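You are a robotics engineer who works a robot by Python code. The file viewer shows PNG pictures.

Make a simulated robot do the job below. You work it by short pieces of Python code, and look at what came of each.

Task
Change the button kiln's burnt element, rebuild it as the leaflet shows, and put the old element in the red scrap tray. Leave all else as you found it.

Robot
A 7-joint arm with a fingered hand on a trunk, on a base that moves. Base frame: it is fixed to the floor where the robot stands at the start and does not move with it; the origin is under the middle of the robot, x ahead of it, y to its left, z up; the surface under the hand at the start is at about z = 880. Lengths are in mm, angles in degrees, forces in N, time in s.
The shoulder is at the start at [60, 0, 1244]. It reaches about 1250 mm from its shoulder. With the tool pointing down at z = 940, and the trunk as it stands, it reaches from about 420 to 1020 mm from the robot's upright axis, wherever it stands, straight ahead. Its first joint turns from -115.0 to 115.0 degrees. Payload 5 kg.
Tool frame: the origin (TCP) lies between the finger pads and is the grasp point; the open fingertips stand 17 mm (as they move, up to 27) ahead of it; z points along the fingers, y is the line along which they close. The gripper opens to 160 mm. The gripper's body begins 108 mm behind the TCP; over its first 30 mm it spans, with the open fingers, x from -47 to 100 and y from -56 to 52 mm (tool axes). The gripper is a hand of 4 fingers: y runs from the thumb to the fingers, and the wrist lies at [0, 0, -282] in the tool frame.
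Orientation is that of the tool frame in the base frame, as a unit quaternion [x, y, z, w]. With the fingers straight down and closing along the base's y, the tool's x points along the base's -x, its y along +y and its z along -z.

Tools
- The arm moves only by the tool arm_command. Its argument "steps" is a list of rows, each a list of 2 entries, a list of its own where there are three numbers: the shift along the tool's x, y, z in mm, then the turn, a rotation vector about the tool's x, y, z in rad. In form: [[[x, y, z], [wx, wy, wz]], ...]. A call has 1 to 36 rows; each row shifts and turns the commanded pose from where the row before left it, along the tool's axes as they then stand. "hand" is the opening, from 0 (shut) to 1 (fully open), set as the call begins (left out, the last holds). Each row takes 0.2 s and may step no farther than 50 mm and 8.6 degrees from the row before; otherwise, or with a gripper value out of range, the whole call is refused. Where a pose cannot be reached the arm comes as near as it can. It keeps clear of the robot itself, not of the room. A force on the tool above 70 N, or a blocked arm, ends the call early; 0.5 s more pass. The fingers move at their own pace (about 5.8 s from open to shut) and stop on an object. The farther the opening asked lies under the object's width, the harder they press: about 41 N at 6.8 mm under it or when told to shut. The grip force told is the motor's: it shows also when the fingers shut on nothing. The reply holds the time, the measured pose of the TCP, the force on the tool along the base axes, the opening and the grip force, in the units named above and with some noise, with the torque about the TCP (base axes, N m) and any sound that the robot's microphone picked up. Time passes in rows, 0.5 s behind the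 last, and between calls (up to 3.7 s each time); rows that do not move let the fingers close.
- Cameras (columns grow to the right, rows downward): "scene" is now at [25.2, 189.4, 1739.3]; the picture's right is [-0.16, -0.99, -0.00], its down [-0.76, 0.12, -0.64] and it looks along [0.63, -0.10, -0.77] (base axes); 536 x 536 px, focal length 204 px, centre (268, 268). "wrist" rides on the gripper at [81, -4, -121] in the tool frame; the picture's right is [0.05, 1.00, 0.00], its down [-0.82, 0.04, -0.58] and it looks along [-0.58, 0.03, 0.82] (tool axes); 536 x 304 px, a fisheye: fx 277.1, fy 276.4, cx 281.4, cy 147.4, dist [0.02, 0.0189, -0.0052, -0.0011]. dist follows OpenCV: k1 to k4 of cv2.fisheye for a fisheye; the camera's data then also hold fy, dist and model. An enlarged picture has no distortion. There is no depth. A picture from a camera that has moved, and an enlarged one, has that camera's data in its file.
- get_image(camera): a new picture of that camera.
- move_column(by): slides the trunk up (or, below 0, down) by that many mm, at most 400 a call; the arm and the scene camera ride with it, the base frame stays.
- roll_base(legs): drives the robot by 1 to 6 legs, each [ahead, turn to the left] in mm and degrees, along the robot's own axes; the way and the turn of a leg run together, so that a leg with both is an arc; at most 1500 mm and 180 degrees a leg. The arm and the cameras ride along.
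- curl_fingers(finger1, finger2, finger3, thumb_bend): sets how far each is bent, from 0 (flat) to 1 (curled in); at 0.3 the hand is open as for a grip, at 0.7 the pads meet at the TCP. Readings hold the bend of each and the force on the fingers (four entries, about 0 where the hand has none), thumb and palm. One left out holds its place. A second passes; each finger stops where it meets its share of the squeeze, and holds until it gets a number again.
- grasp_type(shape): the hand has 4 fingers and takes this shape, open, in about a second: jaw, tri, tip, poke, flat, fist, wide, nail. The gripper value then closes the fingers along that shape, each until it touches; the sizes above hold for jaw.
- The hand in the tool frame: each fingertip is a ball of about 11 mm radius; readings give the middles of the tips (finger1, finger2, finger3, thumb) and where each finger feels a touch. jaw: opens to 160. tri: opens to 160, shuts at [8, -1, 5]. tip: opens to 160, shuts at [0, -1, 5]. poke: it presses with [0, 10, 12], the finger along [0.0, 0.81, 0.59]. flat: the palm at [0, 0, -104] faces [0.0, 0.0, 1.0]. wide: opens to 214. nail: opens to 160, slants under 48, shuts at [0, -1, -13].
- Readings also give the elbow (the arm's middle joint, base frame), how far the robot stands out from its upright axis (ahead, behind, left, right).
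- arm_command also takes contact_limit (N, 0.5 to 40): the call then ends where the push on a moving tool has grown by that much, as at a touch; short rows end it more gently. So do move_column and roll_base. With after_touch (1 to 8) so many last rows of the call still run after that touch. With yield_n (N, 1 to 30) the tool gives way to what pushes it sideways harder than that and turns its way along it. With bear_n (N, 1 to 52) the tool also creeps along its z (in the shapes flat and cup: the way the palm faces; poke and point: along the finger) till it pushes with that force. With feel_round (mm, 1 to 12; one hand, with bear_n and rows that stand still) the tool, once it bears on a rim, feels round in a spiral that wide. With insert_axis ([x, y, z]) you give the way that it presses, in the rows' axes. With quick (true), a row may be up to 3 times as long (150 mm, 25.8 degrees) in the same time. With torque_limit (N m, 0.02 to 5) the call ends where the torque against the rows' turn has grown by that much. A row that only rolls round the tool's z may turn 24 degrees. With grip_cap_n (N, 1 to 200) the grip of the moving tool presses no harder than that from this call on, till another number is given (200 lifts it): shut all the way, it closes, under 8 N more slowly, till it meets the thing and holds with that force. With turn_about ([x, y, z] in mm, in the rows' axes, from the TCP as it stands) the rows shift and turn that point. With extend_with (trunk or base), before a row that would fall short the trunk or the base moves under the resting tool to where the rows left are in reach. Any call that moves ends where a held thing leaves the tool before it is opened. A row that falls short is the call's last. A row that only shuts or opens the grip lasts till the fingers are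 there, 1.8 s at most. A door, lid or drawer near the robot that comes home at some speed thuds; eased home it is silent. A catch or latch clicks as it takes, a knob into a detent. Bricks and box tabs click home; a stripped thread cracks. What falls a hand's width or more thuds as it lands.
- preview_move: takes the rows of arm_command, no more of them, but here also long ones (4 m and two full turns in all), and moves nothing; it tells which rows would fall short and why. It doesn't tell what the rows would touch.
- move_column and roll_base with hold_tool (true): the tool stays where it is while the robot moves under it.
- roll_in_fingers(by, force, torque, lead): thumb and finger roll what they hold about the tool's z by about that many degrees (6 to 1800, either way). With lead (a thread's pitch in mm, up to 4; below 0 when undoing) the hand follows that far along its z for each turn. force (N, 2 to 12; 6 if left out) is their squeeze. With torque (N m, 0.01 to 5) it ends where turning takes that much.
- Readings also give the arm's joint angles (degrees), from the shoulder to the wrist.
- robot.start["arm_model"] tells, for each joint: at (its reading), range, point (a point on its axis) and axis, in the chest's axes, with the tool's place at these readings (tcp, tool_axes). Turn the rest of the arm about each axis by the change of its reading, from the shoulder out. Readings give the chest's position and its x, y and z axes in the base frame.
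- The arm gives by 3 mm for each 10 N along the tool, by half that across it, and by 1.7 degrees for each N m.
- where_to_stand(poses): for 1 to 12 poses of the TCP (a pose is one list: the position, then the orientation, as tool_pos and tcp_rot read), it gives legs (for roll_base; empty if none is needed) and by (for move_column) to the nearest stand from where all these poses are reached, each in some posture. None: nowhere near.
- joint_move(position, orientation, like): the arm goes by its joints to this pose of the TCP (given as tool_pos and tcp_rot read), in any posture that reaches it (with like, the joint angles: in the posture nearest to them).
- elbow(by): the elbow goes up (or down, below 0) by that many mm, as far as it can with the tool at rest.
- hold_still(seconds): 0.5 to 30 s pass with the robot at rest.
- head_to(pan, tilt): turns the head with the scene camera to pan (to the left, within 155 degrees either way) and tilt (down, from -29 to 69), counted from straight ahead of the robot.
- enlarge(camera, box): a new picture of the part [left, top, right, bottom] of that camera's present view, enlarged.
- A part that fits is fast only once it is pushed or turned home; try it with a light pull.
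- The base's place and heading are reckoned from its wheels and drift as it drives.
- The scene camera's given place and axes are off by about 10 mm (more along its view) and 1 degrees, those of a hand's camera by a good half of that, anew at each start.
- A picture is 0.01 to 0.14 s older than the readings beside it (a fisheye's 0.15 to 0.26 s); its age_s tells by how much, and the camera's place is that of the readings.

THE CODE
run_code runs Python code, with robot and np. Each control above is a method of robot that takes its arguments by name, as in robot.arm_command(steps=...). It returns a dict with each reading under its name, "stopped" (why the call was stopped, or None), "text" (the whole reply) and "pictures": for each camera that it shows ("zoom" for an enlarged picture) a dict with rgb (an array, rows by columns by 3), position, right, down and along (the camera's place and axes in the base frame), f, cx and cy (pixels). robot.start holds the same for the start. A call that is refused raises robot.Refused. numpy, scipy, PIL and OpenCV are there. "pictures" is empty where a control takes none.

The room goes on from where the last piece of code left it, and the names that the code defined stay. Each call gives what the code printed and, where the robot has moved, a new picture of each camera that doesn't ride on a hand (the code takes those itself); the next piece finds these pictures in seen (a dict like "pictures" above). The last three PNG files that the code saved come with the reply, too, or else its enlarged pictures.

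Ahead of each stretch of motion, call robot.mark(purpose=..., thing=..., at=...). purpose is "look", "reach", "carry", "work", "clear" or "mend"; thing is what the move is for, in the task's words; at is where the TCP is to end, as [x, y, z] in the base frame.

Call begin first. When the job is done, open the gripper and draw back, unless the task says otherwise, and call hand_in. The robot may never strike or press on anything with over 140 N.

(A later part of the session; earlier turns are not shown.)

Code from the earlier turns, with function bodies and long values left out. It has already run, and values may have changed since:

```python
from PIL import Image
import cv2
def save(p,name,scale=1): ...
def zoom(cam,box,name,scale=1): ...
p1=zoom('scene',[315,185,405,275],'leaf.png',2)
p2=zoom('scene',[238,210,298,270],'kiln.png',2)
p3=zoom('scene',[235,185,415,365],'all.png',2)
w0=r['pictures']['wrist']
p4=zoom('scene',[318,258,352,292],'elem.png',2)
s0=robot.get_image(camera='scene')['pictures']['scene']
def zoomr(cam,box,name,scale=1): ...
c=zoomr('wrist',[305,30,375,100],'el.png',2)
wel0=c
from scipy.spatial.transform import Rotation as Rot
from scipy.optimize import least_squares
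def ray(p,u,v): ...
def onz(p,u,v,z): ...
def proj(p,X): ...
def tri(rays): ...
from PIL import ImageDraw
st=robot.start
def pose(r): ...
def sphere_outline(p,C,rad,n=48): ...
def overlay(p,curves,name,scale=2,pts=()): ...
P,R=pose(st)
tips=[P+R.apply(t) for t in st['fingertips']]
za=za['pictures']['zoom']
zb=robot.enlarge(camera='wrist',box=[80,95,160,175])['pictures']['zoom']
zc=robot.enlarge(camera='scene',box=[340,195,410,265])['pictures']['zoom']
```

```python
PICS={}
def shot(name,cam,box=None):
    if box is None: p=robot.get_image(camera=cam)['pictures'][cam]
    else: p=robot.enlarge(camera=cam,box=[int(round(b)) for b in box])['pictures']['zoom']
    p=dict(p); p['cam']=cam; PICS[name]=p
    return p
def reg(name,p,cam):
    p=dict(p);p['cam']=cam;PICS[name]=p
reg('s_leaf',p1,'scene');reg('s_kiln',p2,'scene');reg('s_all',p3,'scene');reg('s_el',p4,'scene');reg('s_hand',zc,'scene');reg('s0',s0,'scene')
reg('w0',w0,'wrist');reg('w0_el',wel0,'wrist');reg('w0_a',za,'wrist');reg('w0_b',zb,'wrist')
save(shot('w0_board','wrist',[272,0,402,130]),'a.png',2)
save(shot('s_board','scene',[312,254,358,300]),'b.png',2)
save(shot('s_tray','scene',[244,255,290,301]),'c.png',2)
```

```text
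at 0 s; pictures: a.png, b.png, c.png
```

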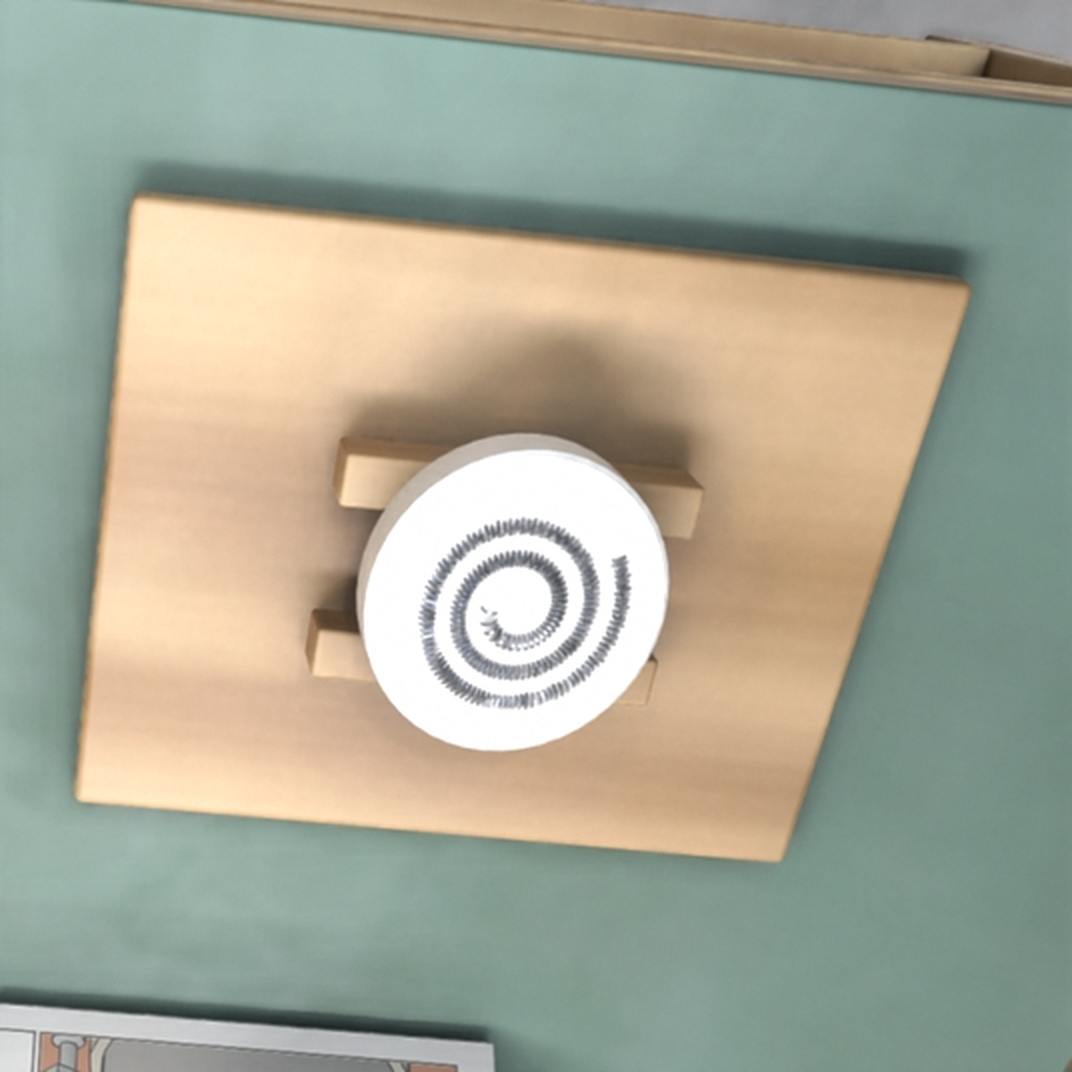

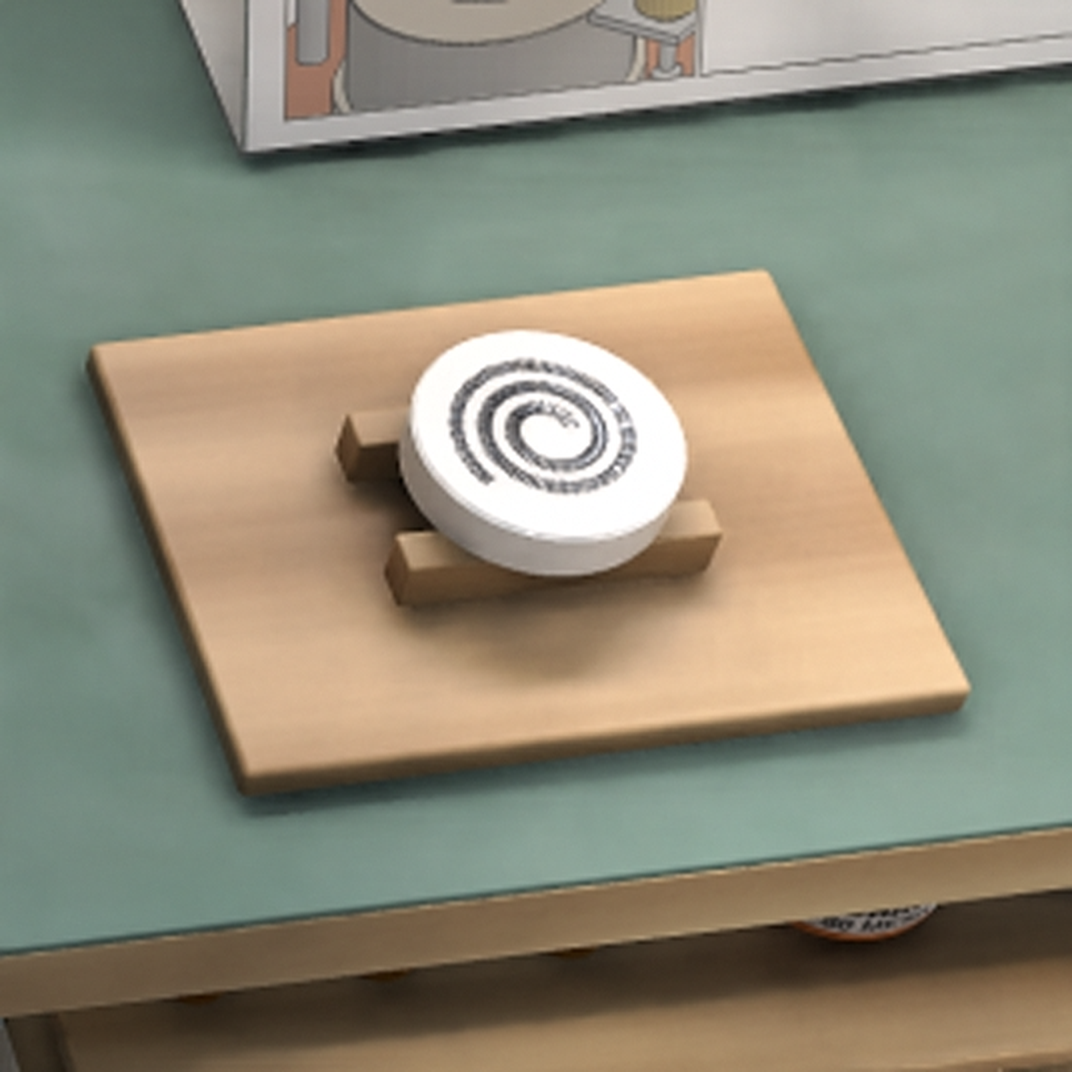

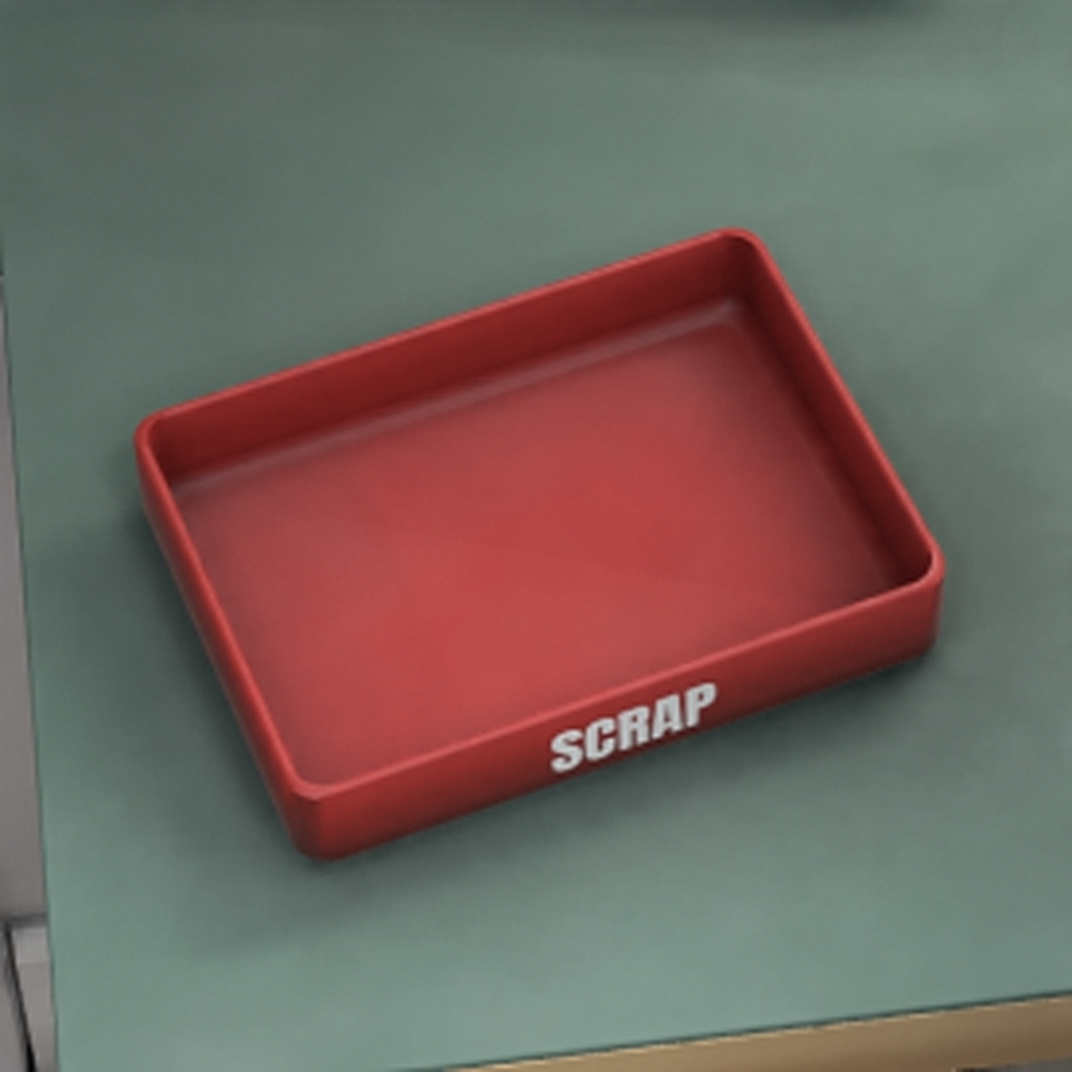

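```python
OBS=[]  # (pic, point, u, v, sigma px)
def ob(pic,sig=3,sc=2,**pts):
    for n,(u,v) in pts.items():
        OBS[:]=[o for o in OBS if not(o[0]==pic and o[1]==n)]
        OBS.append((pic,n,u/sc,v/sc,sig/sc))
FIX={}  # name -> (xyz, sigma xyz)
for n,t in zip(['f1_0','f2_0','f3_0','th_0'],tips): FIX[n]=(t,np.array([.7,.7,.7]))
ob('s_hand',6,f3_0=(127,660),f2_0=(175,738),f1_0=(226,820),th_0=(822,648))
ob('w0_board',3,bFR=(133,196),bFL=(971,285),bBL=(783,863),bBR=(79,801),leafL=(494,1043),rFR=(346,444),rBR=(313,676),rFL=(705,489),spO=(620,557))
ob('s_board',3,bFR=(972,689),bFL=(247,776),bBL=(94,347),bBR=(765,269),leafL=(246,151),rFR=(723,533),rFL=(412,570),spO=(488,482))
FIX['leafL']=(np.array([700,-230,880.5]),np.array([1e4,1e4,4]))
CAL={'scene':np.zeros(6),'wrist':np.zeros(6)}
def corr(p,c=None,e=None):
    c=CAL[p['cam']] if c is None else c
    if e is not None: c=c+e
    M=np.array([p['right'],p['down'],p['along']]).T
    M2=M@Rot.from_rotvec(np.radians(c[3:])).as_matrix()
    q={k:v for k,v in p.items()}
    q['position']=np.array(p['position'])+M@c[:3]; q['right'],q['down'],q['along']=M2.T
    return q
PTS={}; ERR={}
def gkey(p): return (p['cam'],)+tuple(np.round(p['position'],1))+tuple(np.round(p['along'],4))
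def C(name):
    p=PICS[name]; return corr(p,e=ERR.get(gkey(p)))
EXTRA=[]
def BA(verbose=True,sp=0.3,sa=0.05):
    names=sorted({o[1] for o in OBS})
    groups=sorted({gkey(PICS[o[0]]) for o in OBS})
    X0=[]
    for n in names:
        rs=[ray(C(o[0]),o[2],o[3]) for o in OBS if o[1]==n]
        if n in PTS: X0.append(PTS[n])
        elif n in FIX: X0.append(FIX[n][0])
        elif len({tuple(np.round(r[0],-1)) for r in rs})>1: X0.append(tri(rs)[0])
        else: o,d=rs[0]; X0.append(o+d*(920-o[2])/d[2])
    x0=np.r_[CAL['scene'],CAL['wrist'],np.ravel(X0),np.zeros(6*len(groups))]
    N=len(names)
    def unpack(x):
        return {'scene':x[:6],'wrist':x[6:12]},dict(zip(names,x[12:12+3*N].reshape(-1,3))),dict(zip(groups,x[12+3*N:].reshape(-1,6)))
    def f(x):
        cal,pts,er=unpack(x); r=[]
        cp={n:corr(PICS[n],cal[PICS[n]['cam']],er[gkey(PICS[n])]) for n in {o[0] for o in OBS}}
        for pic,n,u,v,s in OBS: r+=list((proj(cp[pic],pts[n])-[u,v])/s)
        for n in names:
            if n in FIX: r+=list((pts[n]-FIX[n][0])/FIX[n][1])
            else: r.append((pts[n][2]-920)/3000)
        r+=list(cal['scene']/[8,8,14,1,1,1])+list(cal['wrist']/[4,4,7,.6,.6,.6])
        for g in groups: r+=list(er[g]/([sp]*3+[sa]*3))
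        for fn in EXTRA: r+=list(np.atleast_1d(fn(pts,cal)))
        return np.array(r)
    s=least_squares(f,x0,loss='soft_l1',f_scale=2)
    cal,pts,er=unpack(s.x); CAL.update(cal); PTS.update(pts); ERR.update(er)
    sd=np.sqrt(np.diag(np.linalg.pinv(s.jac.T@s.jac)))
    if verbose:
        print('scene',cal['scene'],'+-',sd[:6]); print('wrist',cal['wrist'],'+-',sd[6:12])
        for i,n in enumerate(names): print(n,pts[n],sd[12+3*i:15+3*i])
        res=f(s.x)[:2*len(OBS)].reshape(-1,2); print('rms',np.sqrt((res**2).mean()))
        for o,r_ in zip(OBS,res):
            if np.abs(r_).max()>2.2: print('  big',o[:2],r_)
        print('pose errs',np.array([er[g] for g in groups]))
# wrist: fingertips appear shifted
for pic,n,i,d in (('w0_a','f1_0',0,(30,-40)),('w0_a','f2_0',1,(25,-32)),('w0_a','f3_0',2,(20,-25)),('w0_b','th_0',3,(20,-65))):
    q=proj(PICS[pic],tips[i])*2+d; ob(pic,20,**{n:q})
BA()
c=C('s_kiln')
for n,(u,v,z) in dict(baseFL=(232,724,880),baseFR=(842,787,880),tableBL=(60,327,880),s1=(321,485,925),s2=(811,535,925),n1=(307,303,995),n2=(820,351,995),knob=(561,280,1012)).items(): print(n,onz(c,u/2,v/2,z))
c=C('s_all')
o,d=ray(c,528/2,108/2); print('leaf top',o+d*(PTS['leafL'][1]-o[1])/d[1])
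for n,(u,v) in dict(tFL=(70,700),tBL=(38,258),tF=(1070,580),tB=(520,212)).items(): print(n,onz(c,u/2,v/2,880))
for n,(u,v) in dict(trayA=(130,622),trayB=(296,562),trayC=(245,477),trayD=(88,527)).items(): print(n,onz(c,u/2,v/2,905))
```

```text
scene [ 1.69 11.89 -5.59 -0.52 -0.2   0.88] +- [5.52 6.83 7.96 0.45 0.4  0.4 ]
wrist [-0.59  4.13  1.3   0.53 -0.25 -0.26] +- [1.89 1.57 1.34 0.48 0.46 0.35]
bBL [ 644.25 -167.02  885.23] [3.35 2.4  3.44]
bBR [ 638.21 -326.04  885.73] [3.43 2.07 4.12]
bFL [ 525.29 -162.28  885.06] [2.82 2.29 3.28]
bFR [ 518.56 -322.13  886.38] [2.59 1.85 3.75]
f1_0 [ 517.72 -238.36 1151.52] [0.64 0.63 0.66]
f2_0 [ 547.97 -238.   1151.73] [0.65 0.63 0.66]
f3_0 [ 578.3  -237.85 1151.83] [0.66 0.64 0.66]
leafL [ 696.94 -222.55  881.76] [3.65 2.33 3.42]
rBR [ 595.5  -282.45  920.  ] [1047.3   411.01 3000.  ]
rFL [ 561.23 -208.72  900.15] [2.71 2.01 3.12]
rFR [ 557.43 -278.61  900.37] [2.66 1.81 3.4 ]
spO [ 571.16 -226.35  914.37] [2.61 1.86 2.97]
th_0 [ 548.12 -420.77 1154.86] [0.68 0.68 0.69]
rms 0.3552055366986424
pose errs [[ 0.    0.01 -0.   -0.   -0.    0.  ]
 [-0.    0.02  0.    0.   -0.   -0.  ]]
baseFL [846.09 158.23 880.  ]
baseFR [783.15 -30.51 880.  ]
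tableBL [1054.03  196.07  880.  ]
s1 [904.59 118.6  925.  ]
s2 [852.4  -33.53 925.  ]
n1 [911.39 118.01 995.  ]
n2 [859.73 -34.69 995.  ]
knob [ 887.23   41.41 1012.  ]
leaf top [ 837.99 -222.55 1152.54]
tFL [509.12 218.12 880.  ]
tBL [1054.04  196.01  880.  ]
tF [ 475.01 -630.4   880.  ]
tB [1033.9  -338.93  880.  ]
trayA [557.57 161.81 905.  ]
trayB [592.32  16.19 905.  ]
trayC [691.41  40.36 905.  ]
trayD [660.46 184.41 905.  ]
at 0 s; pictures: none, as the robot has not moved
```

```python
R0=Rot.from_quat([0,1,0,0])
def RY(psi): return Rot.from_euler('z',psi,degrees=True)*R0
def yaw(R): 
    y=R.apply([0,1,0]); return np.degrees(np.arctan2(-y[0],y[1]))
S={'P':np.array(st['tool_pos'],float),'R':Rot.from_quat(st['tcp_rot']),'last':st}
LOG=[]
def show(r,full=False):
    P,R=pose(r)
    print(f"t={r['t']} stop={r['stopped']} pos={P} yaw={yaw(R):.2f} tilt={np.degrees(R.apply([0,0,1])[:2])} cmd={S['P']} F={r['contact_force']} T={r['wrist_torque']} w={r['grip_width']} g={r['grasp_force']} ff={r.get('finger forces')}")
    skip={'stopped','t','tool_pos','tcp_rot','contact_force','wrist_torque','grip_width','grasp_force','finger forces','text','pictures','shape','bend','elbow','trunk travel left (down, up)','robot x, y, heading','stands out','chest position','chest axes','head pan, tilt','joint angles'}
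    if full: print(r['text'])
    else: print('   ',{k:v for k,v in r.items() if k not in skip})
def rows_for(poses):
    P,R=S['P'],S['R']; rows=[]
    for P2,R2 in poses:
        rows.append([[float(x) for x in R.inv().apply(P2-P)],[float(x) for x in (R.inv()*R2).as_rotvec()]]); P,R=P2,R2
    return rows
def path(wps,v=40,w=7.5,blend=40,nmin=2,ease=0.3):
    # wps: list of (xyz, yaw); corners are rounded, ends eased
    K=[np.r_[S['P'],yaw(S['R'])]]+[np.r_[np.array(p,float),ps] for p,ps in wps]
    pts=[K[0]]
    for i in range(1,len(K)-1):
        a,b,c=K[i-1],K[i],K[i+1]
        la,lc=np.linalg.norm((b-a)[:3]),np.linalg.norm((c-b)[:3])
        bl=blend[i-1] if isinstance(blend,(list,tuple)) else blend
        A=b+(a-b)*min(bl/max(la,1e-6),0.5); B=b+(c-b)*min(bl/max(lc,1e-6),0.5)
        for t in np.linspace(0,1,15): pts.append((1-t)**2*A+2*t*(1-t)*b+t*t*B)
    pts.append(K[-1]); pts=np.array(pts); d=np.diff(pts,axis=0)
    s=np.r_[0,np.cumsum(np.maximum(np.linalg.norm(d[:,:3],axis=1)/v,np.abs(d[:,3])/w)+1e-9)]
    n=max(nmin,int(np.ceil(s[-1]+min(2.5,s[-1]*0.6))))
    e=min(0.5,max(1e-3,1-s[-1]/n)) 
    def prof(t):
        vm=1/(1-e)
        return vm*t*t/(2*e) if t<e else (1-vm*(1-t)**2/(2*e) if t>1-e else vm*(t-e/2))
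    out=[]
    for k in range(1,n+1):
        q=np.array([np.interp(prof(k/n)*s[-1],s,pts[:,j]) for j in range(4)]); out.append((q[:3],RY(q[3])))
    return out
def sync(r):
    S['P'],S['R']=pose(r)
def run(poses,still=0,resync=False,quiet=False,**kw):
    rows=rows_for(poses)+[[[0,0,0],[0,0,0]]]*still
    r=robot.arm_command(steps=rows,**kw)
    if poses: S['P'],S['R']=poses[-1]
    S['last']=r; LOG.append((S['P'].copy(),S['R'],r['tool_pos'],r['tcp_rot'],r['stopped']))
    if not quiet: show(r)
    if r['stopped'] or resync: sync(r)
    return r
def go(wps,v=40,w=7.5,blend=40,nmin=2,**kw): return run(path(wps,v,w,blend,nmin),**kw)
PSI=-108.7
pv=robot.preview_move(steps=rows_for(path([((660,-80,1150),-45),((800,20,1130),-85),((880,42,1090),PSI),((880,42,1010),PSI),((905,118,990),PSI),((880,42,945),PSI)])))
print(pv['text'])
```

```text
every row is in reach
fingertips at the last pose, as now bent (base frame): [[976.0, 41.0, 938.0], [966.0, 13.0, 938.0], [956.0, -16.0, 938.0], [794.0, 72.0, 941.0]]
at 0 s; pictures: scene
```

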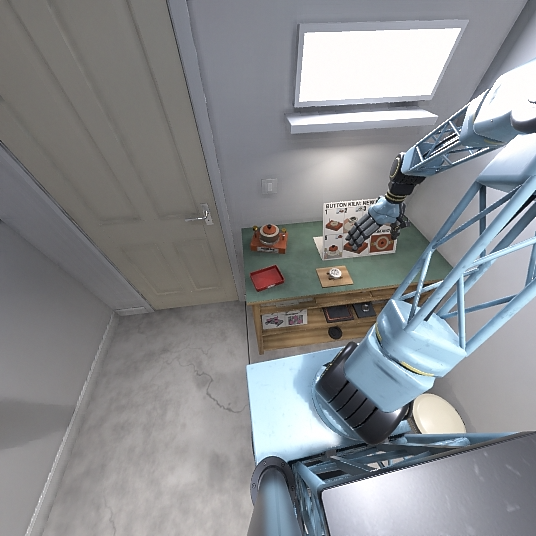

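```python
c=C('s0')
def onx(p,u,v,x):
    o,d=ray(p,u,v); return o+d*(x-o[0])/d[0]
print(onx(c,286,114,1040),onx(c,291,133,1040),onx(c,269,186,1045),onx(c,430,125,1030))
save(shot('s_sill','scene',[270,95,330,155]),'a.png',1)
robot.mark(purpose='reach',thing="kiln's lid",at=[880,42,1010])
r=robot.grasp_type(shape='tip'); show(r,True)
save(shot('w1','wrist'),'b.png',2)
save(shot('s1','scene',[325,170,425,270]),'c.png',2)
print(PICS['w1']['position'],PICS['w1']['along']*1000,PICS['s1']['position'],PICS['s1']['along']*1000)
```

```text
[1040.    -60.35 1473.81] [1040.    -87.71 1401.41] [1045.     14.9  1154.29] [1030.   -779.58 1393.34]
t=0.9 stop=None pos=[ 548.1 -328.6 1158.9] yaw=0.11 tilt=[0. 0.] cmd=[ 548.1 -328.6 1158.8] F=[0.8, -0.1, 1.4] T=[-0.01, -0.01, 0.0] w=159.9 g=0.0 ff=[0.0, 0.1, 0.1, 0.0, 0.0, 0.0]
t: 0.9
tool_pos: [548.1, -328.6, 1158.9]
tcp_rot: [-0.001, 1.0, 0.0, 0.0]
contact_force: [0.8, -0.1, 1.4]
wrist_torque: [-0.01, -0.01, 0.0]
grip_width: 159.9
grasp_force: 0.0
shape: tip
bend: [0.02, 0.3, 0.02, 0.25]
finger forces: [0.0, 0.1, 0.1, 0.0, 0.0, 0.0]
fingertips: [[30.3, 124.6, -13.4], [0.0, 90.6, 7.1], [-30.3, 123.9, -13.9], [-0.5, -92.9, 3.7]]
joint angles: [56.5, 21.2, 27.4, 110.4, -12.3, 51.2, -112.9]
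elbow: [195.7, -169.5, 1697.2]
trunk travel left (down, up): [-599.0, 391.0]
robot x, y, heading: [-0.9, 0.2, -0.0]
stands out: [613.0, 310.0, 350.0, 436.0]
chest position: [0.8, -0.1, 1243.8]
chest axes: [[1.0, 0.0, -0.0001], [0.0, 1.0, 0.0001], [0.0001, -0.0001, 1.0]]
head pan, tilt: [-9.2, 50.4]
[ 465.4 -331.5 1279.4] [ 576.8   31.5 -816.2] [  25.3  189.4 1739.3] [ 629.5 -101.4 -770.4]
at 1 s; pictures: scene, a.png, b.png, c.png
```

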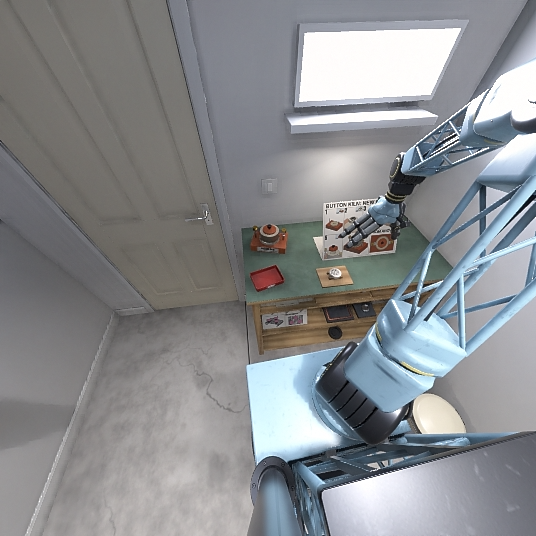

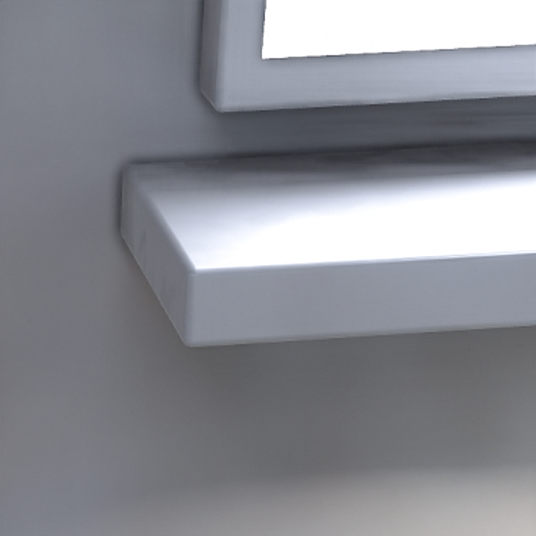

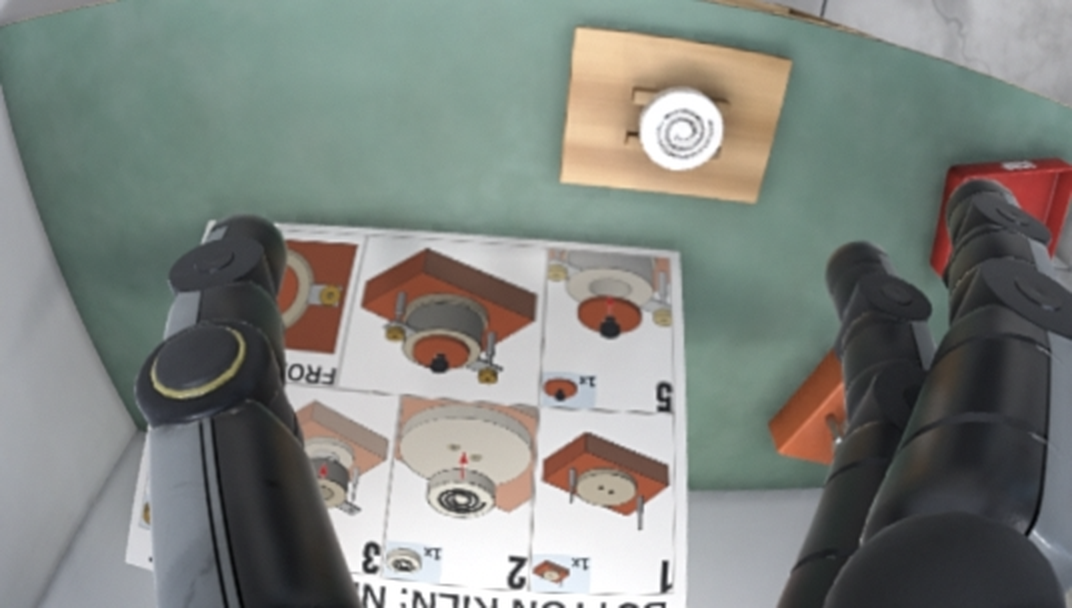

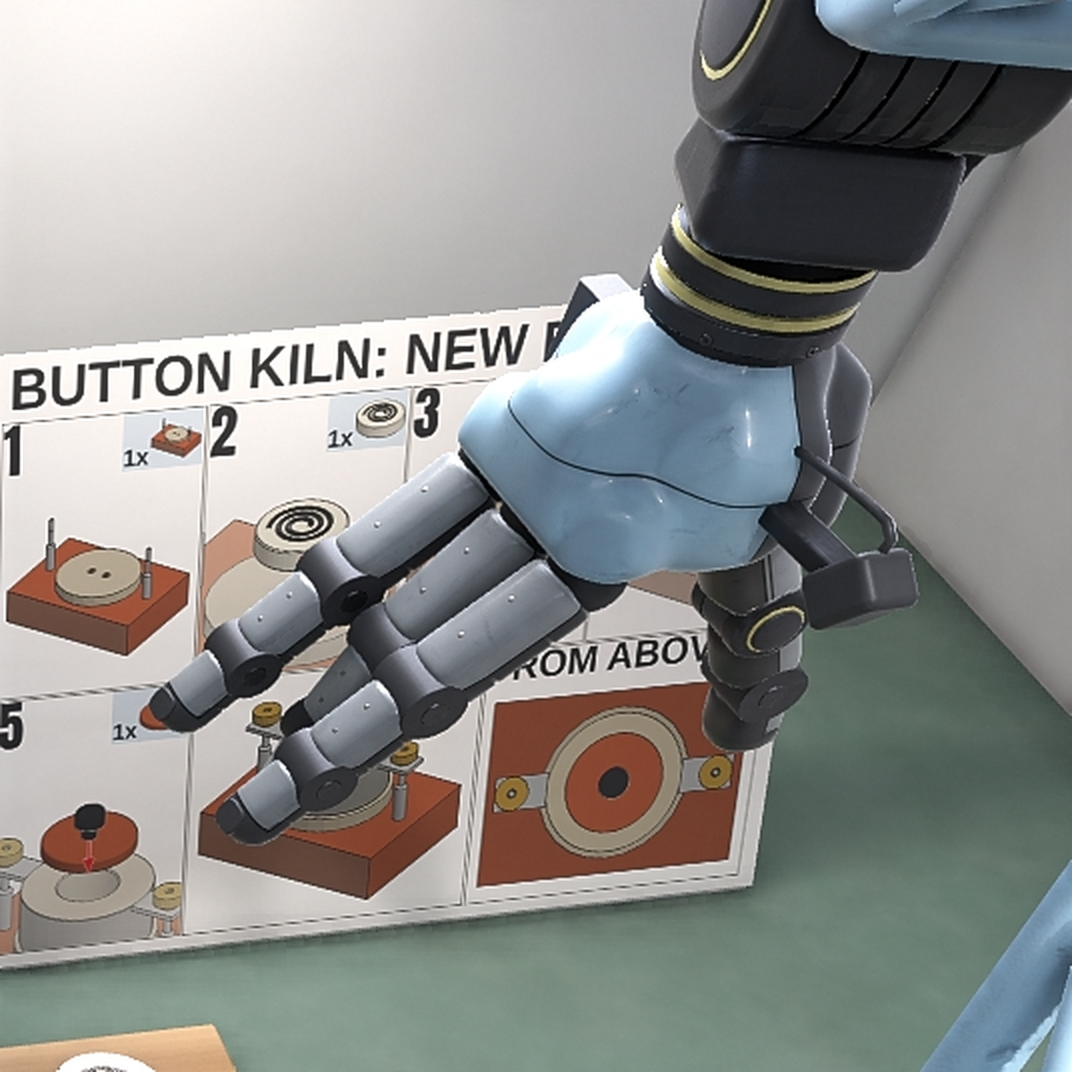

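```python
def around(name,cam,X,half,fn=None,sc=2):
    full=shot(name+'_full',cam); u,v=proj(corr(full),X)
    H,W=full['rgb'].shape[:2]
    u=np.clip(u,half,W-half); v=np.clip(v,half,H-half)
    p=shot(name,cam,[round(u)-half,round(v)-half,round(u)+half,round(v)+half]); p['read']=S['last']
    if fn: save(p,fn,sc)
    return p
robot.mark(purpose='reach',thing="kiln's lid",at=[880,42,1010])
r=go([((720,-70,1140),20)],hand=0.7,still=1)
print(r['joint angles'],r['chest position'])
save(shot('w2','wrist'),'a.png',2)
around('w2_k','wrist',[875,42,950],85,'b.png')
save(shot('s2_leaf','scene',[318,185,408,275]),'c.png',2)
```

```text
t=3.7 stop=None pos=[ 722.   -69.4 1139.9] yaw=19.81 tilt=[ 0.25 -0.07] cmd=[ 720.  -70. 1140.] F=[-0.6, -0.5, 0.0] T=[0.01, 0.02, 0.01] w=112.3 g=0.1 ff=[0.0, 0.0, 0.0, 0.1, 0.1, 0.0]
    {'fingertips': [[29.9, 125.7, -15.3], [0.2, 66.2, 7.4], [-30.5, 124.9, -14.8], [0.5, -68.7, 4.2]], "joints allow a turn about the tool's z of": [340.0, -100.0]}
[30.0, 31.3, 32.5, 99.5, -20.1, 54.9, -99.6] [0.8, -0.1, 1243.8]
at 4 s; pictures: scene, a.png, b.png, c.png
```

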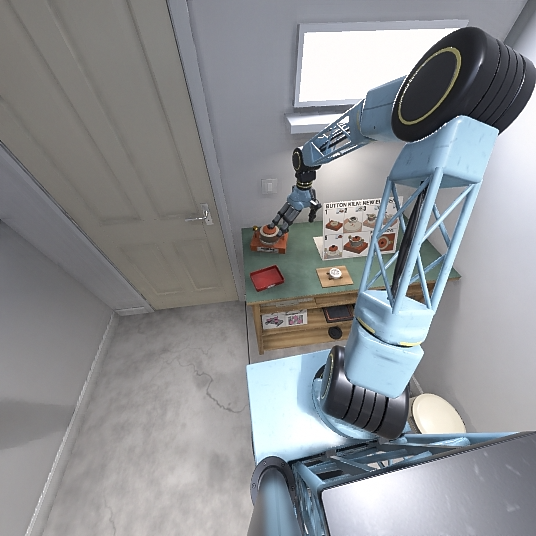

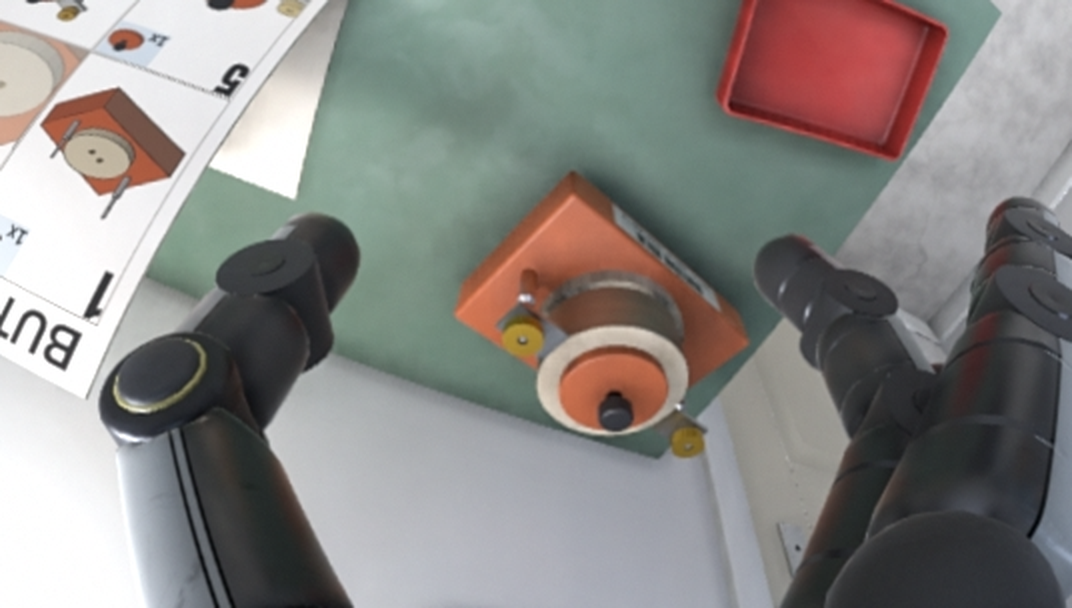

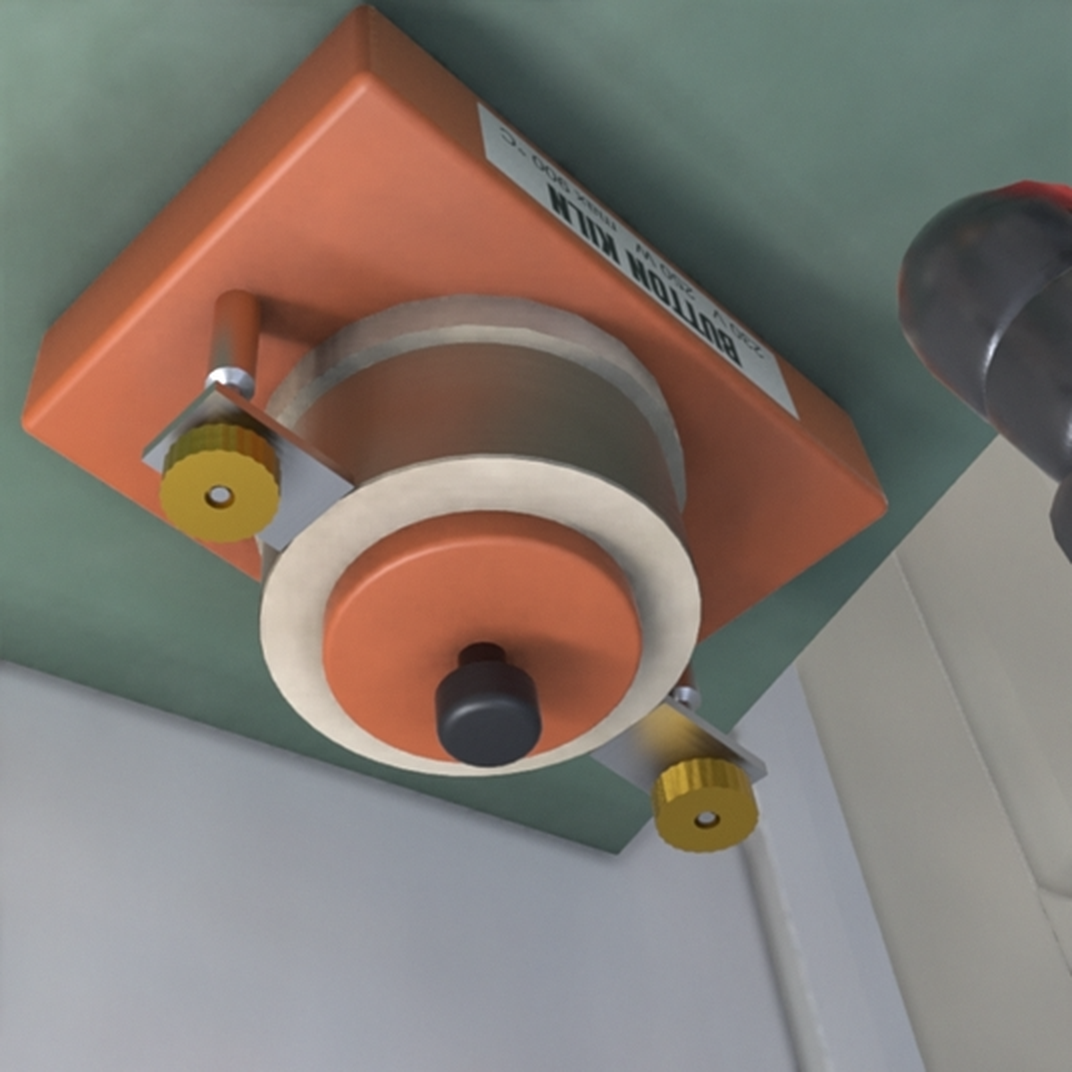

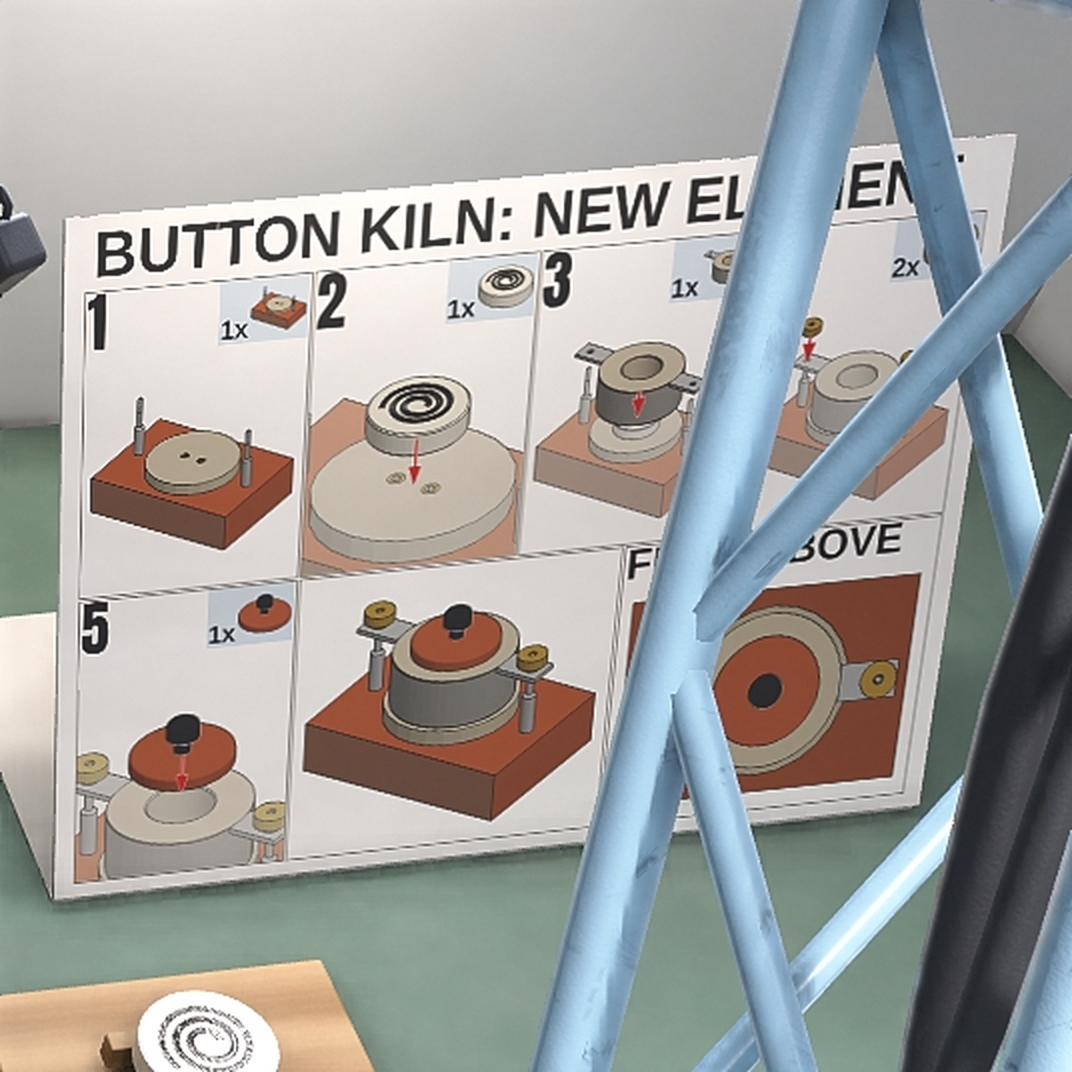

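```python
ob('w2_k',2,labBR=(477,101),labTR=(487,158),labTL=(799,419),labBL=(776,358),nutR=(220,495),nutL=(707,818),earRF=(220,389),earRB=(142,459),earLF=(767,774),tabBL=(618,854))
ob('s_kiln',2,labTL=(342,656),labTR=(721,695),labBR=(718,765),labBL=(347,725),nutL=(307,304),nutR=(820,351),earRF=(858,415),earLF=(262,362),tabBL=(60,327))
OBS[:]=[o for o in OBS if o[1]!='rBR']
EXTRA[:]=[lambda p,c:[(p['nutL'][2]-p['nutR'][2])/0.2,(p['labTL'][2]-p['labTR'][2])/.2,(p['labBL'][2]-p['labBR'][2])/.2,(p['tabBL'][2]-p['leafL'][2])/1.5]+[(p['bFL'][2]-p[k][2])/.3 for k in('bFR','bBL','bBR')]]
BA()
def mount(p,r):
    P,R=pose(r); return R.inv().apply(p['position']-P),R.inv().apply(p['along'])*57.3,R.inv().apply(p['right'])*57.3
print(mount(PICS['w0'],st),mount(PICS['w2'],S['last']))
print('knob',tri([ray(C('w2_k'),489/2,728/2),ray(C('s_kiln'),561/2,283/2)]))
shot('s2_hand','scene',[262,178,326,242]);PICS['s2_hand']['read']=S['last']
P,R=pose(S['last']); overlay(C('s2_hand'),[sphere_outline(C('s2_hand'),P+R.apply(t),11) for t in S['last']['fingertips']],'a.png')
save(shot('w2_leaf','wrist',[0,0,200,200]),'b.png',2)
```

```text
scene [ 0.59 15.85  2.29  0.03 -0.02  1.39] +- [4.98 5.56 3.05 0.32 0.29 0.22]
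wrist [ 0.01  2.52  0.88 -0.12 -0.45  0.03] +- [1.6  1.12 1.2  0.31 0.39 0.27]
bBL [ 647.97 -168.01  886.96] [2.44 1.44 2.27]
bBR [ 641.02 -326.58  886.91] [2.54 1.73 2.28]
bFL [ 529.09 -162.48  886.9 ] [1.99 1.24 2.27]
bFR [ 521.51 -321.65  886.88] [1.95 1.45 2.27]
earLF [907.09 128.76 985.05] [2.66 2.28 2.33]
earRB [923.38 -44.98 920.  ] [2435.18  479.41 3000.  ]
earRF [843.23 -46.69 988.15] [2.65 1.43 2.8 ]
f1_0 [ 517.84 -238.28 1151.53] [0.64 0.63 0.66]
f2_0 [ 548.06 -237.99 1151.79] [0.65 0.63 0.66]
f3_0 [ 578.38 -237.91 1151.94] [0.66 0.64 0.66]
labBL [843.98 117.32 884.85] [2.85 2.1  2.86]
labBR [803.89   2.81 884.82] [2.6  1.57 2.86]
labTL [843.2  116.6  916.05] [2.62 2.06 2.62]
labTR [803.77   2.94 916.05] [2.39 1.51 2.62]
leafL [ 700.74 -223.89  883.04] [2.61 1.66 2.55]
nutL [914.97 112.52 998.71] [2.64 2.29 2.29]
nutR [862.39 -38.85 998.71] [2.46 1.49 2.3 ]
rFL [ 564.55 -208.93  901.54] [1.98 1.22 2.26]
rFR [ 560.43 -278.57  901.19] [2.02 1.32 2.44]
spO [ 574.19 -226.57  915.71] [1.92 1.2  2.16]
tabBL [1066.53  188.56  880.89] [4.84 3.16 3.1 ]
th_0 [ 547.94 -420.78 1154.69] [0.68 0.66 0.69]
rms 0.4471795577783917
pose errs [[ 0.    0.02  0.    0.   -0.    0.  ]
 [-0.05 -0.    0.06  0.01 -0.02  0.  ]
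 [ 0.05  0.02 -0.05 -0.01  0.02 -0.  ]]
(array([  82.71,   -2.73, -120.6 ]), array([-33.05,   1.73,  46.77]), array([ 2.87, 57.23, -0.09])) (array([  82.11,   -3.43, -119.19]), array([-33.02,   1.75,  46.8 ]), array([ 3.08, 57.22,  0.04]))
knob (array([ 888.46,   36.8 , 1016.36]), [np.float64(0.11074506509876024), np.float64(0.11074506509874667)])
at 4 s; pictures: a.png, b.png
```

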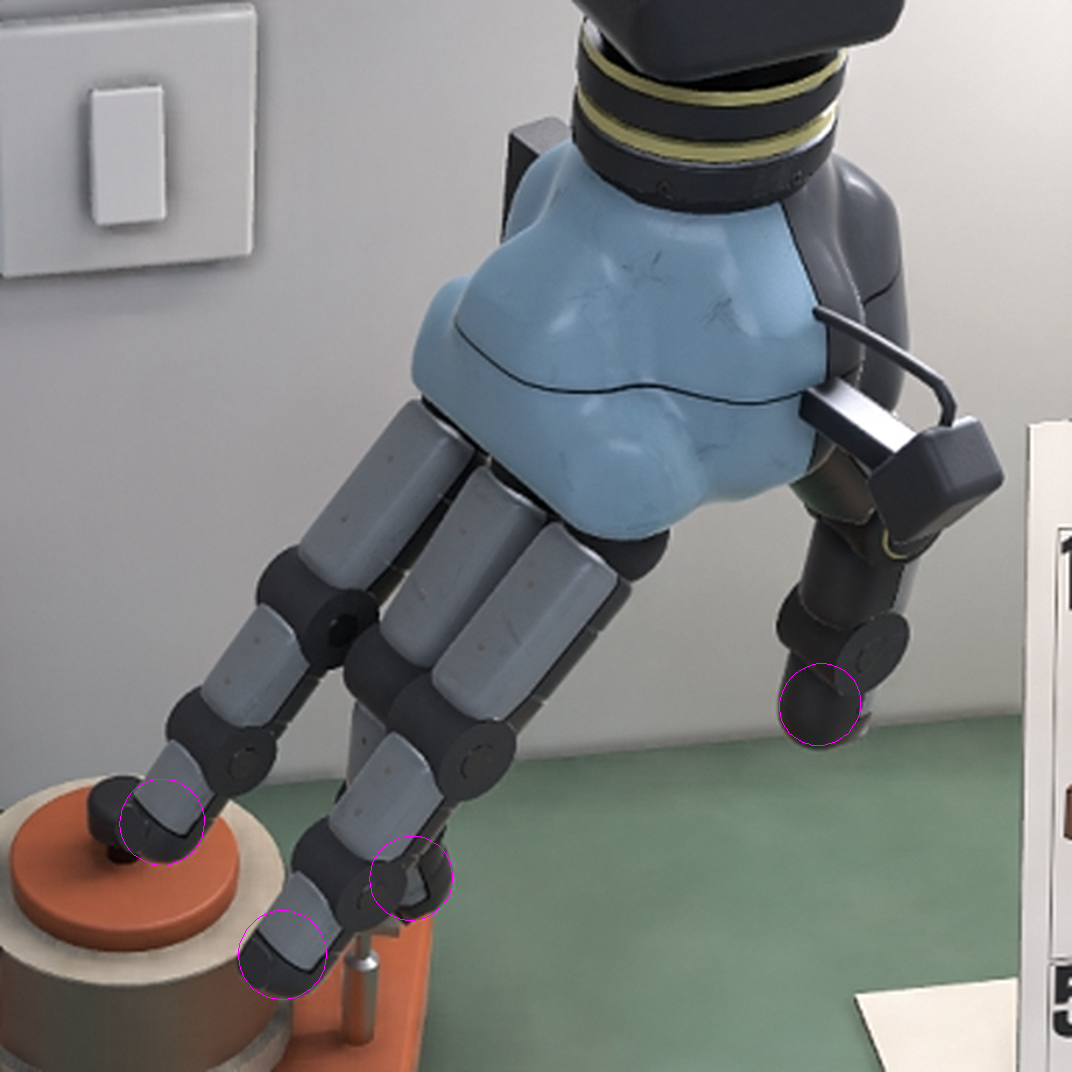

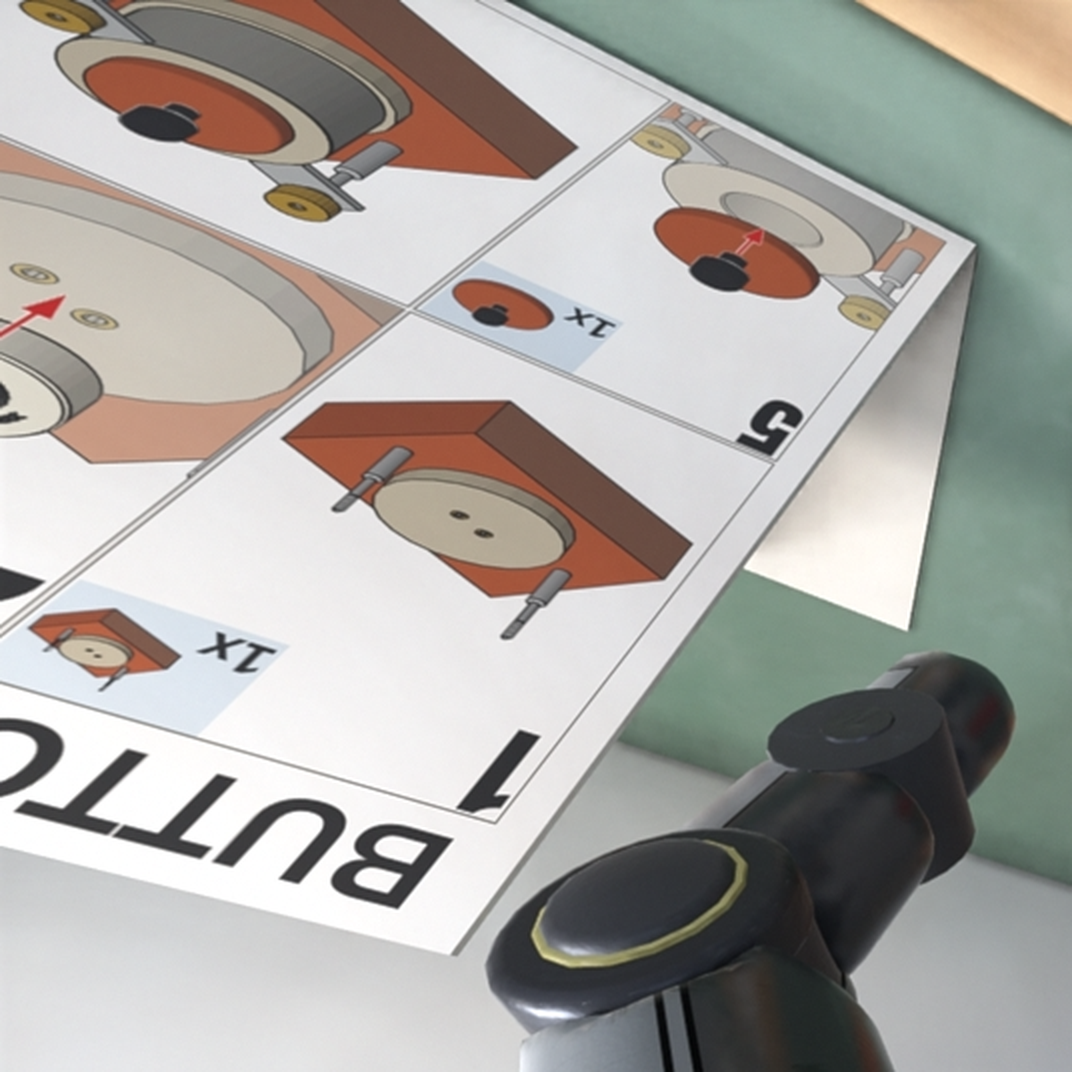

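```python
ob('w2_leaf',3,leafL=(977,243),lf5=(945,240),lfx=(412,309),lf15=(773,461),lf1=(497,823),lftop=(454,955))
ob('s_leaf',1.5,lf5=(110,884),lfx=(334,578),lf15=(114,598),lf1=(121,293),lftop=(104,217))
PICS['w0']['read']=st; PICS['w2']['read']=S['last']
r=go([((880,32,1090),48),((888,37,1062),50)],hand=0.36,still=1,blend=25)
print(r['joint angles'],r['chest position'])
p=shot('w3','wrist');p['read']=r; save(p,'a.png',2); print(mount(p,r))
save(shot('w3_k','wrist',[190,0,400,210]),'b.png',2)
around('s3_k','scene',[888,37,1010],24,'c.png')
BA(False)
```

```text
t=6.0 stop=None pos=[ 886.7   37.6 1062.1] yaw=50.05 tilt=[-0.16 -0.2 ] cmd=[ 888.   37. 1062.] F=[-0.1, 0.1, 1.7] T=[-0.01, 0.0, 0.01] w=58.1 g=0.0 ff=[0.0, 0.0, 0.1, 0.1, 0.1, 0.0]
    {'fingertips': [[29.9, 125.7, -15.3], [0.6, 39.9, 7.2], [-30.5, 124.9, -14.8], [-0.7, -42.2, 3.8]], "joints allow a turn about the tool's z of": [330.0, -60.0]}
[15.8, 54.0, 34.4, 70.3, -30.6, 64.7, -119.7] [0.8, 0.0, 1243.8]
(array([  81.4 ,   -4.08, -121.34]), array([-33.01,   1.75,  46.8 ]), array([ 3.05, 57.22,  0.02]))
at 6 s; pictures: scene, a.png, b.png, c.png
```

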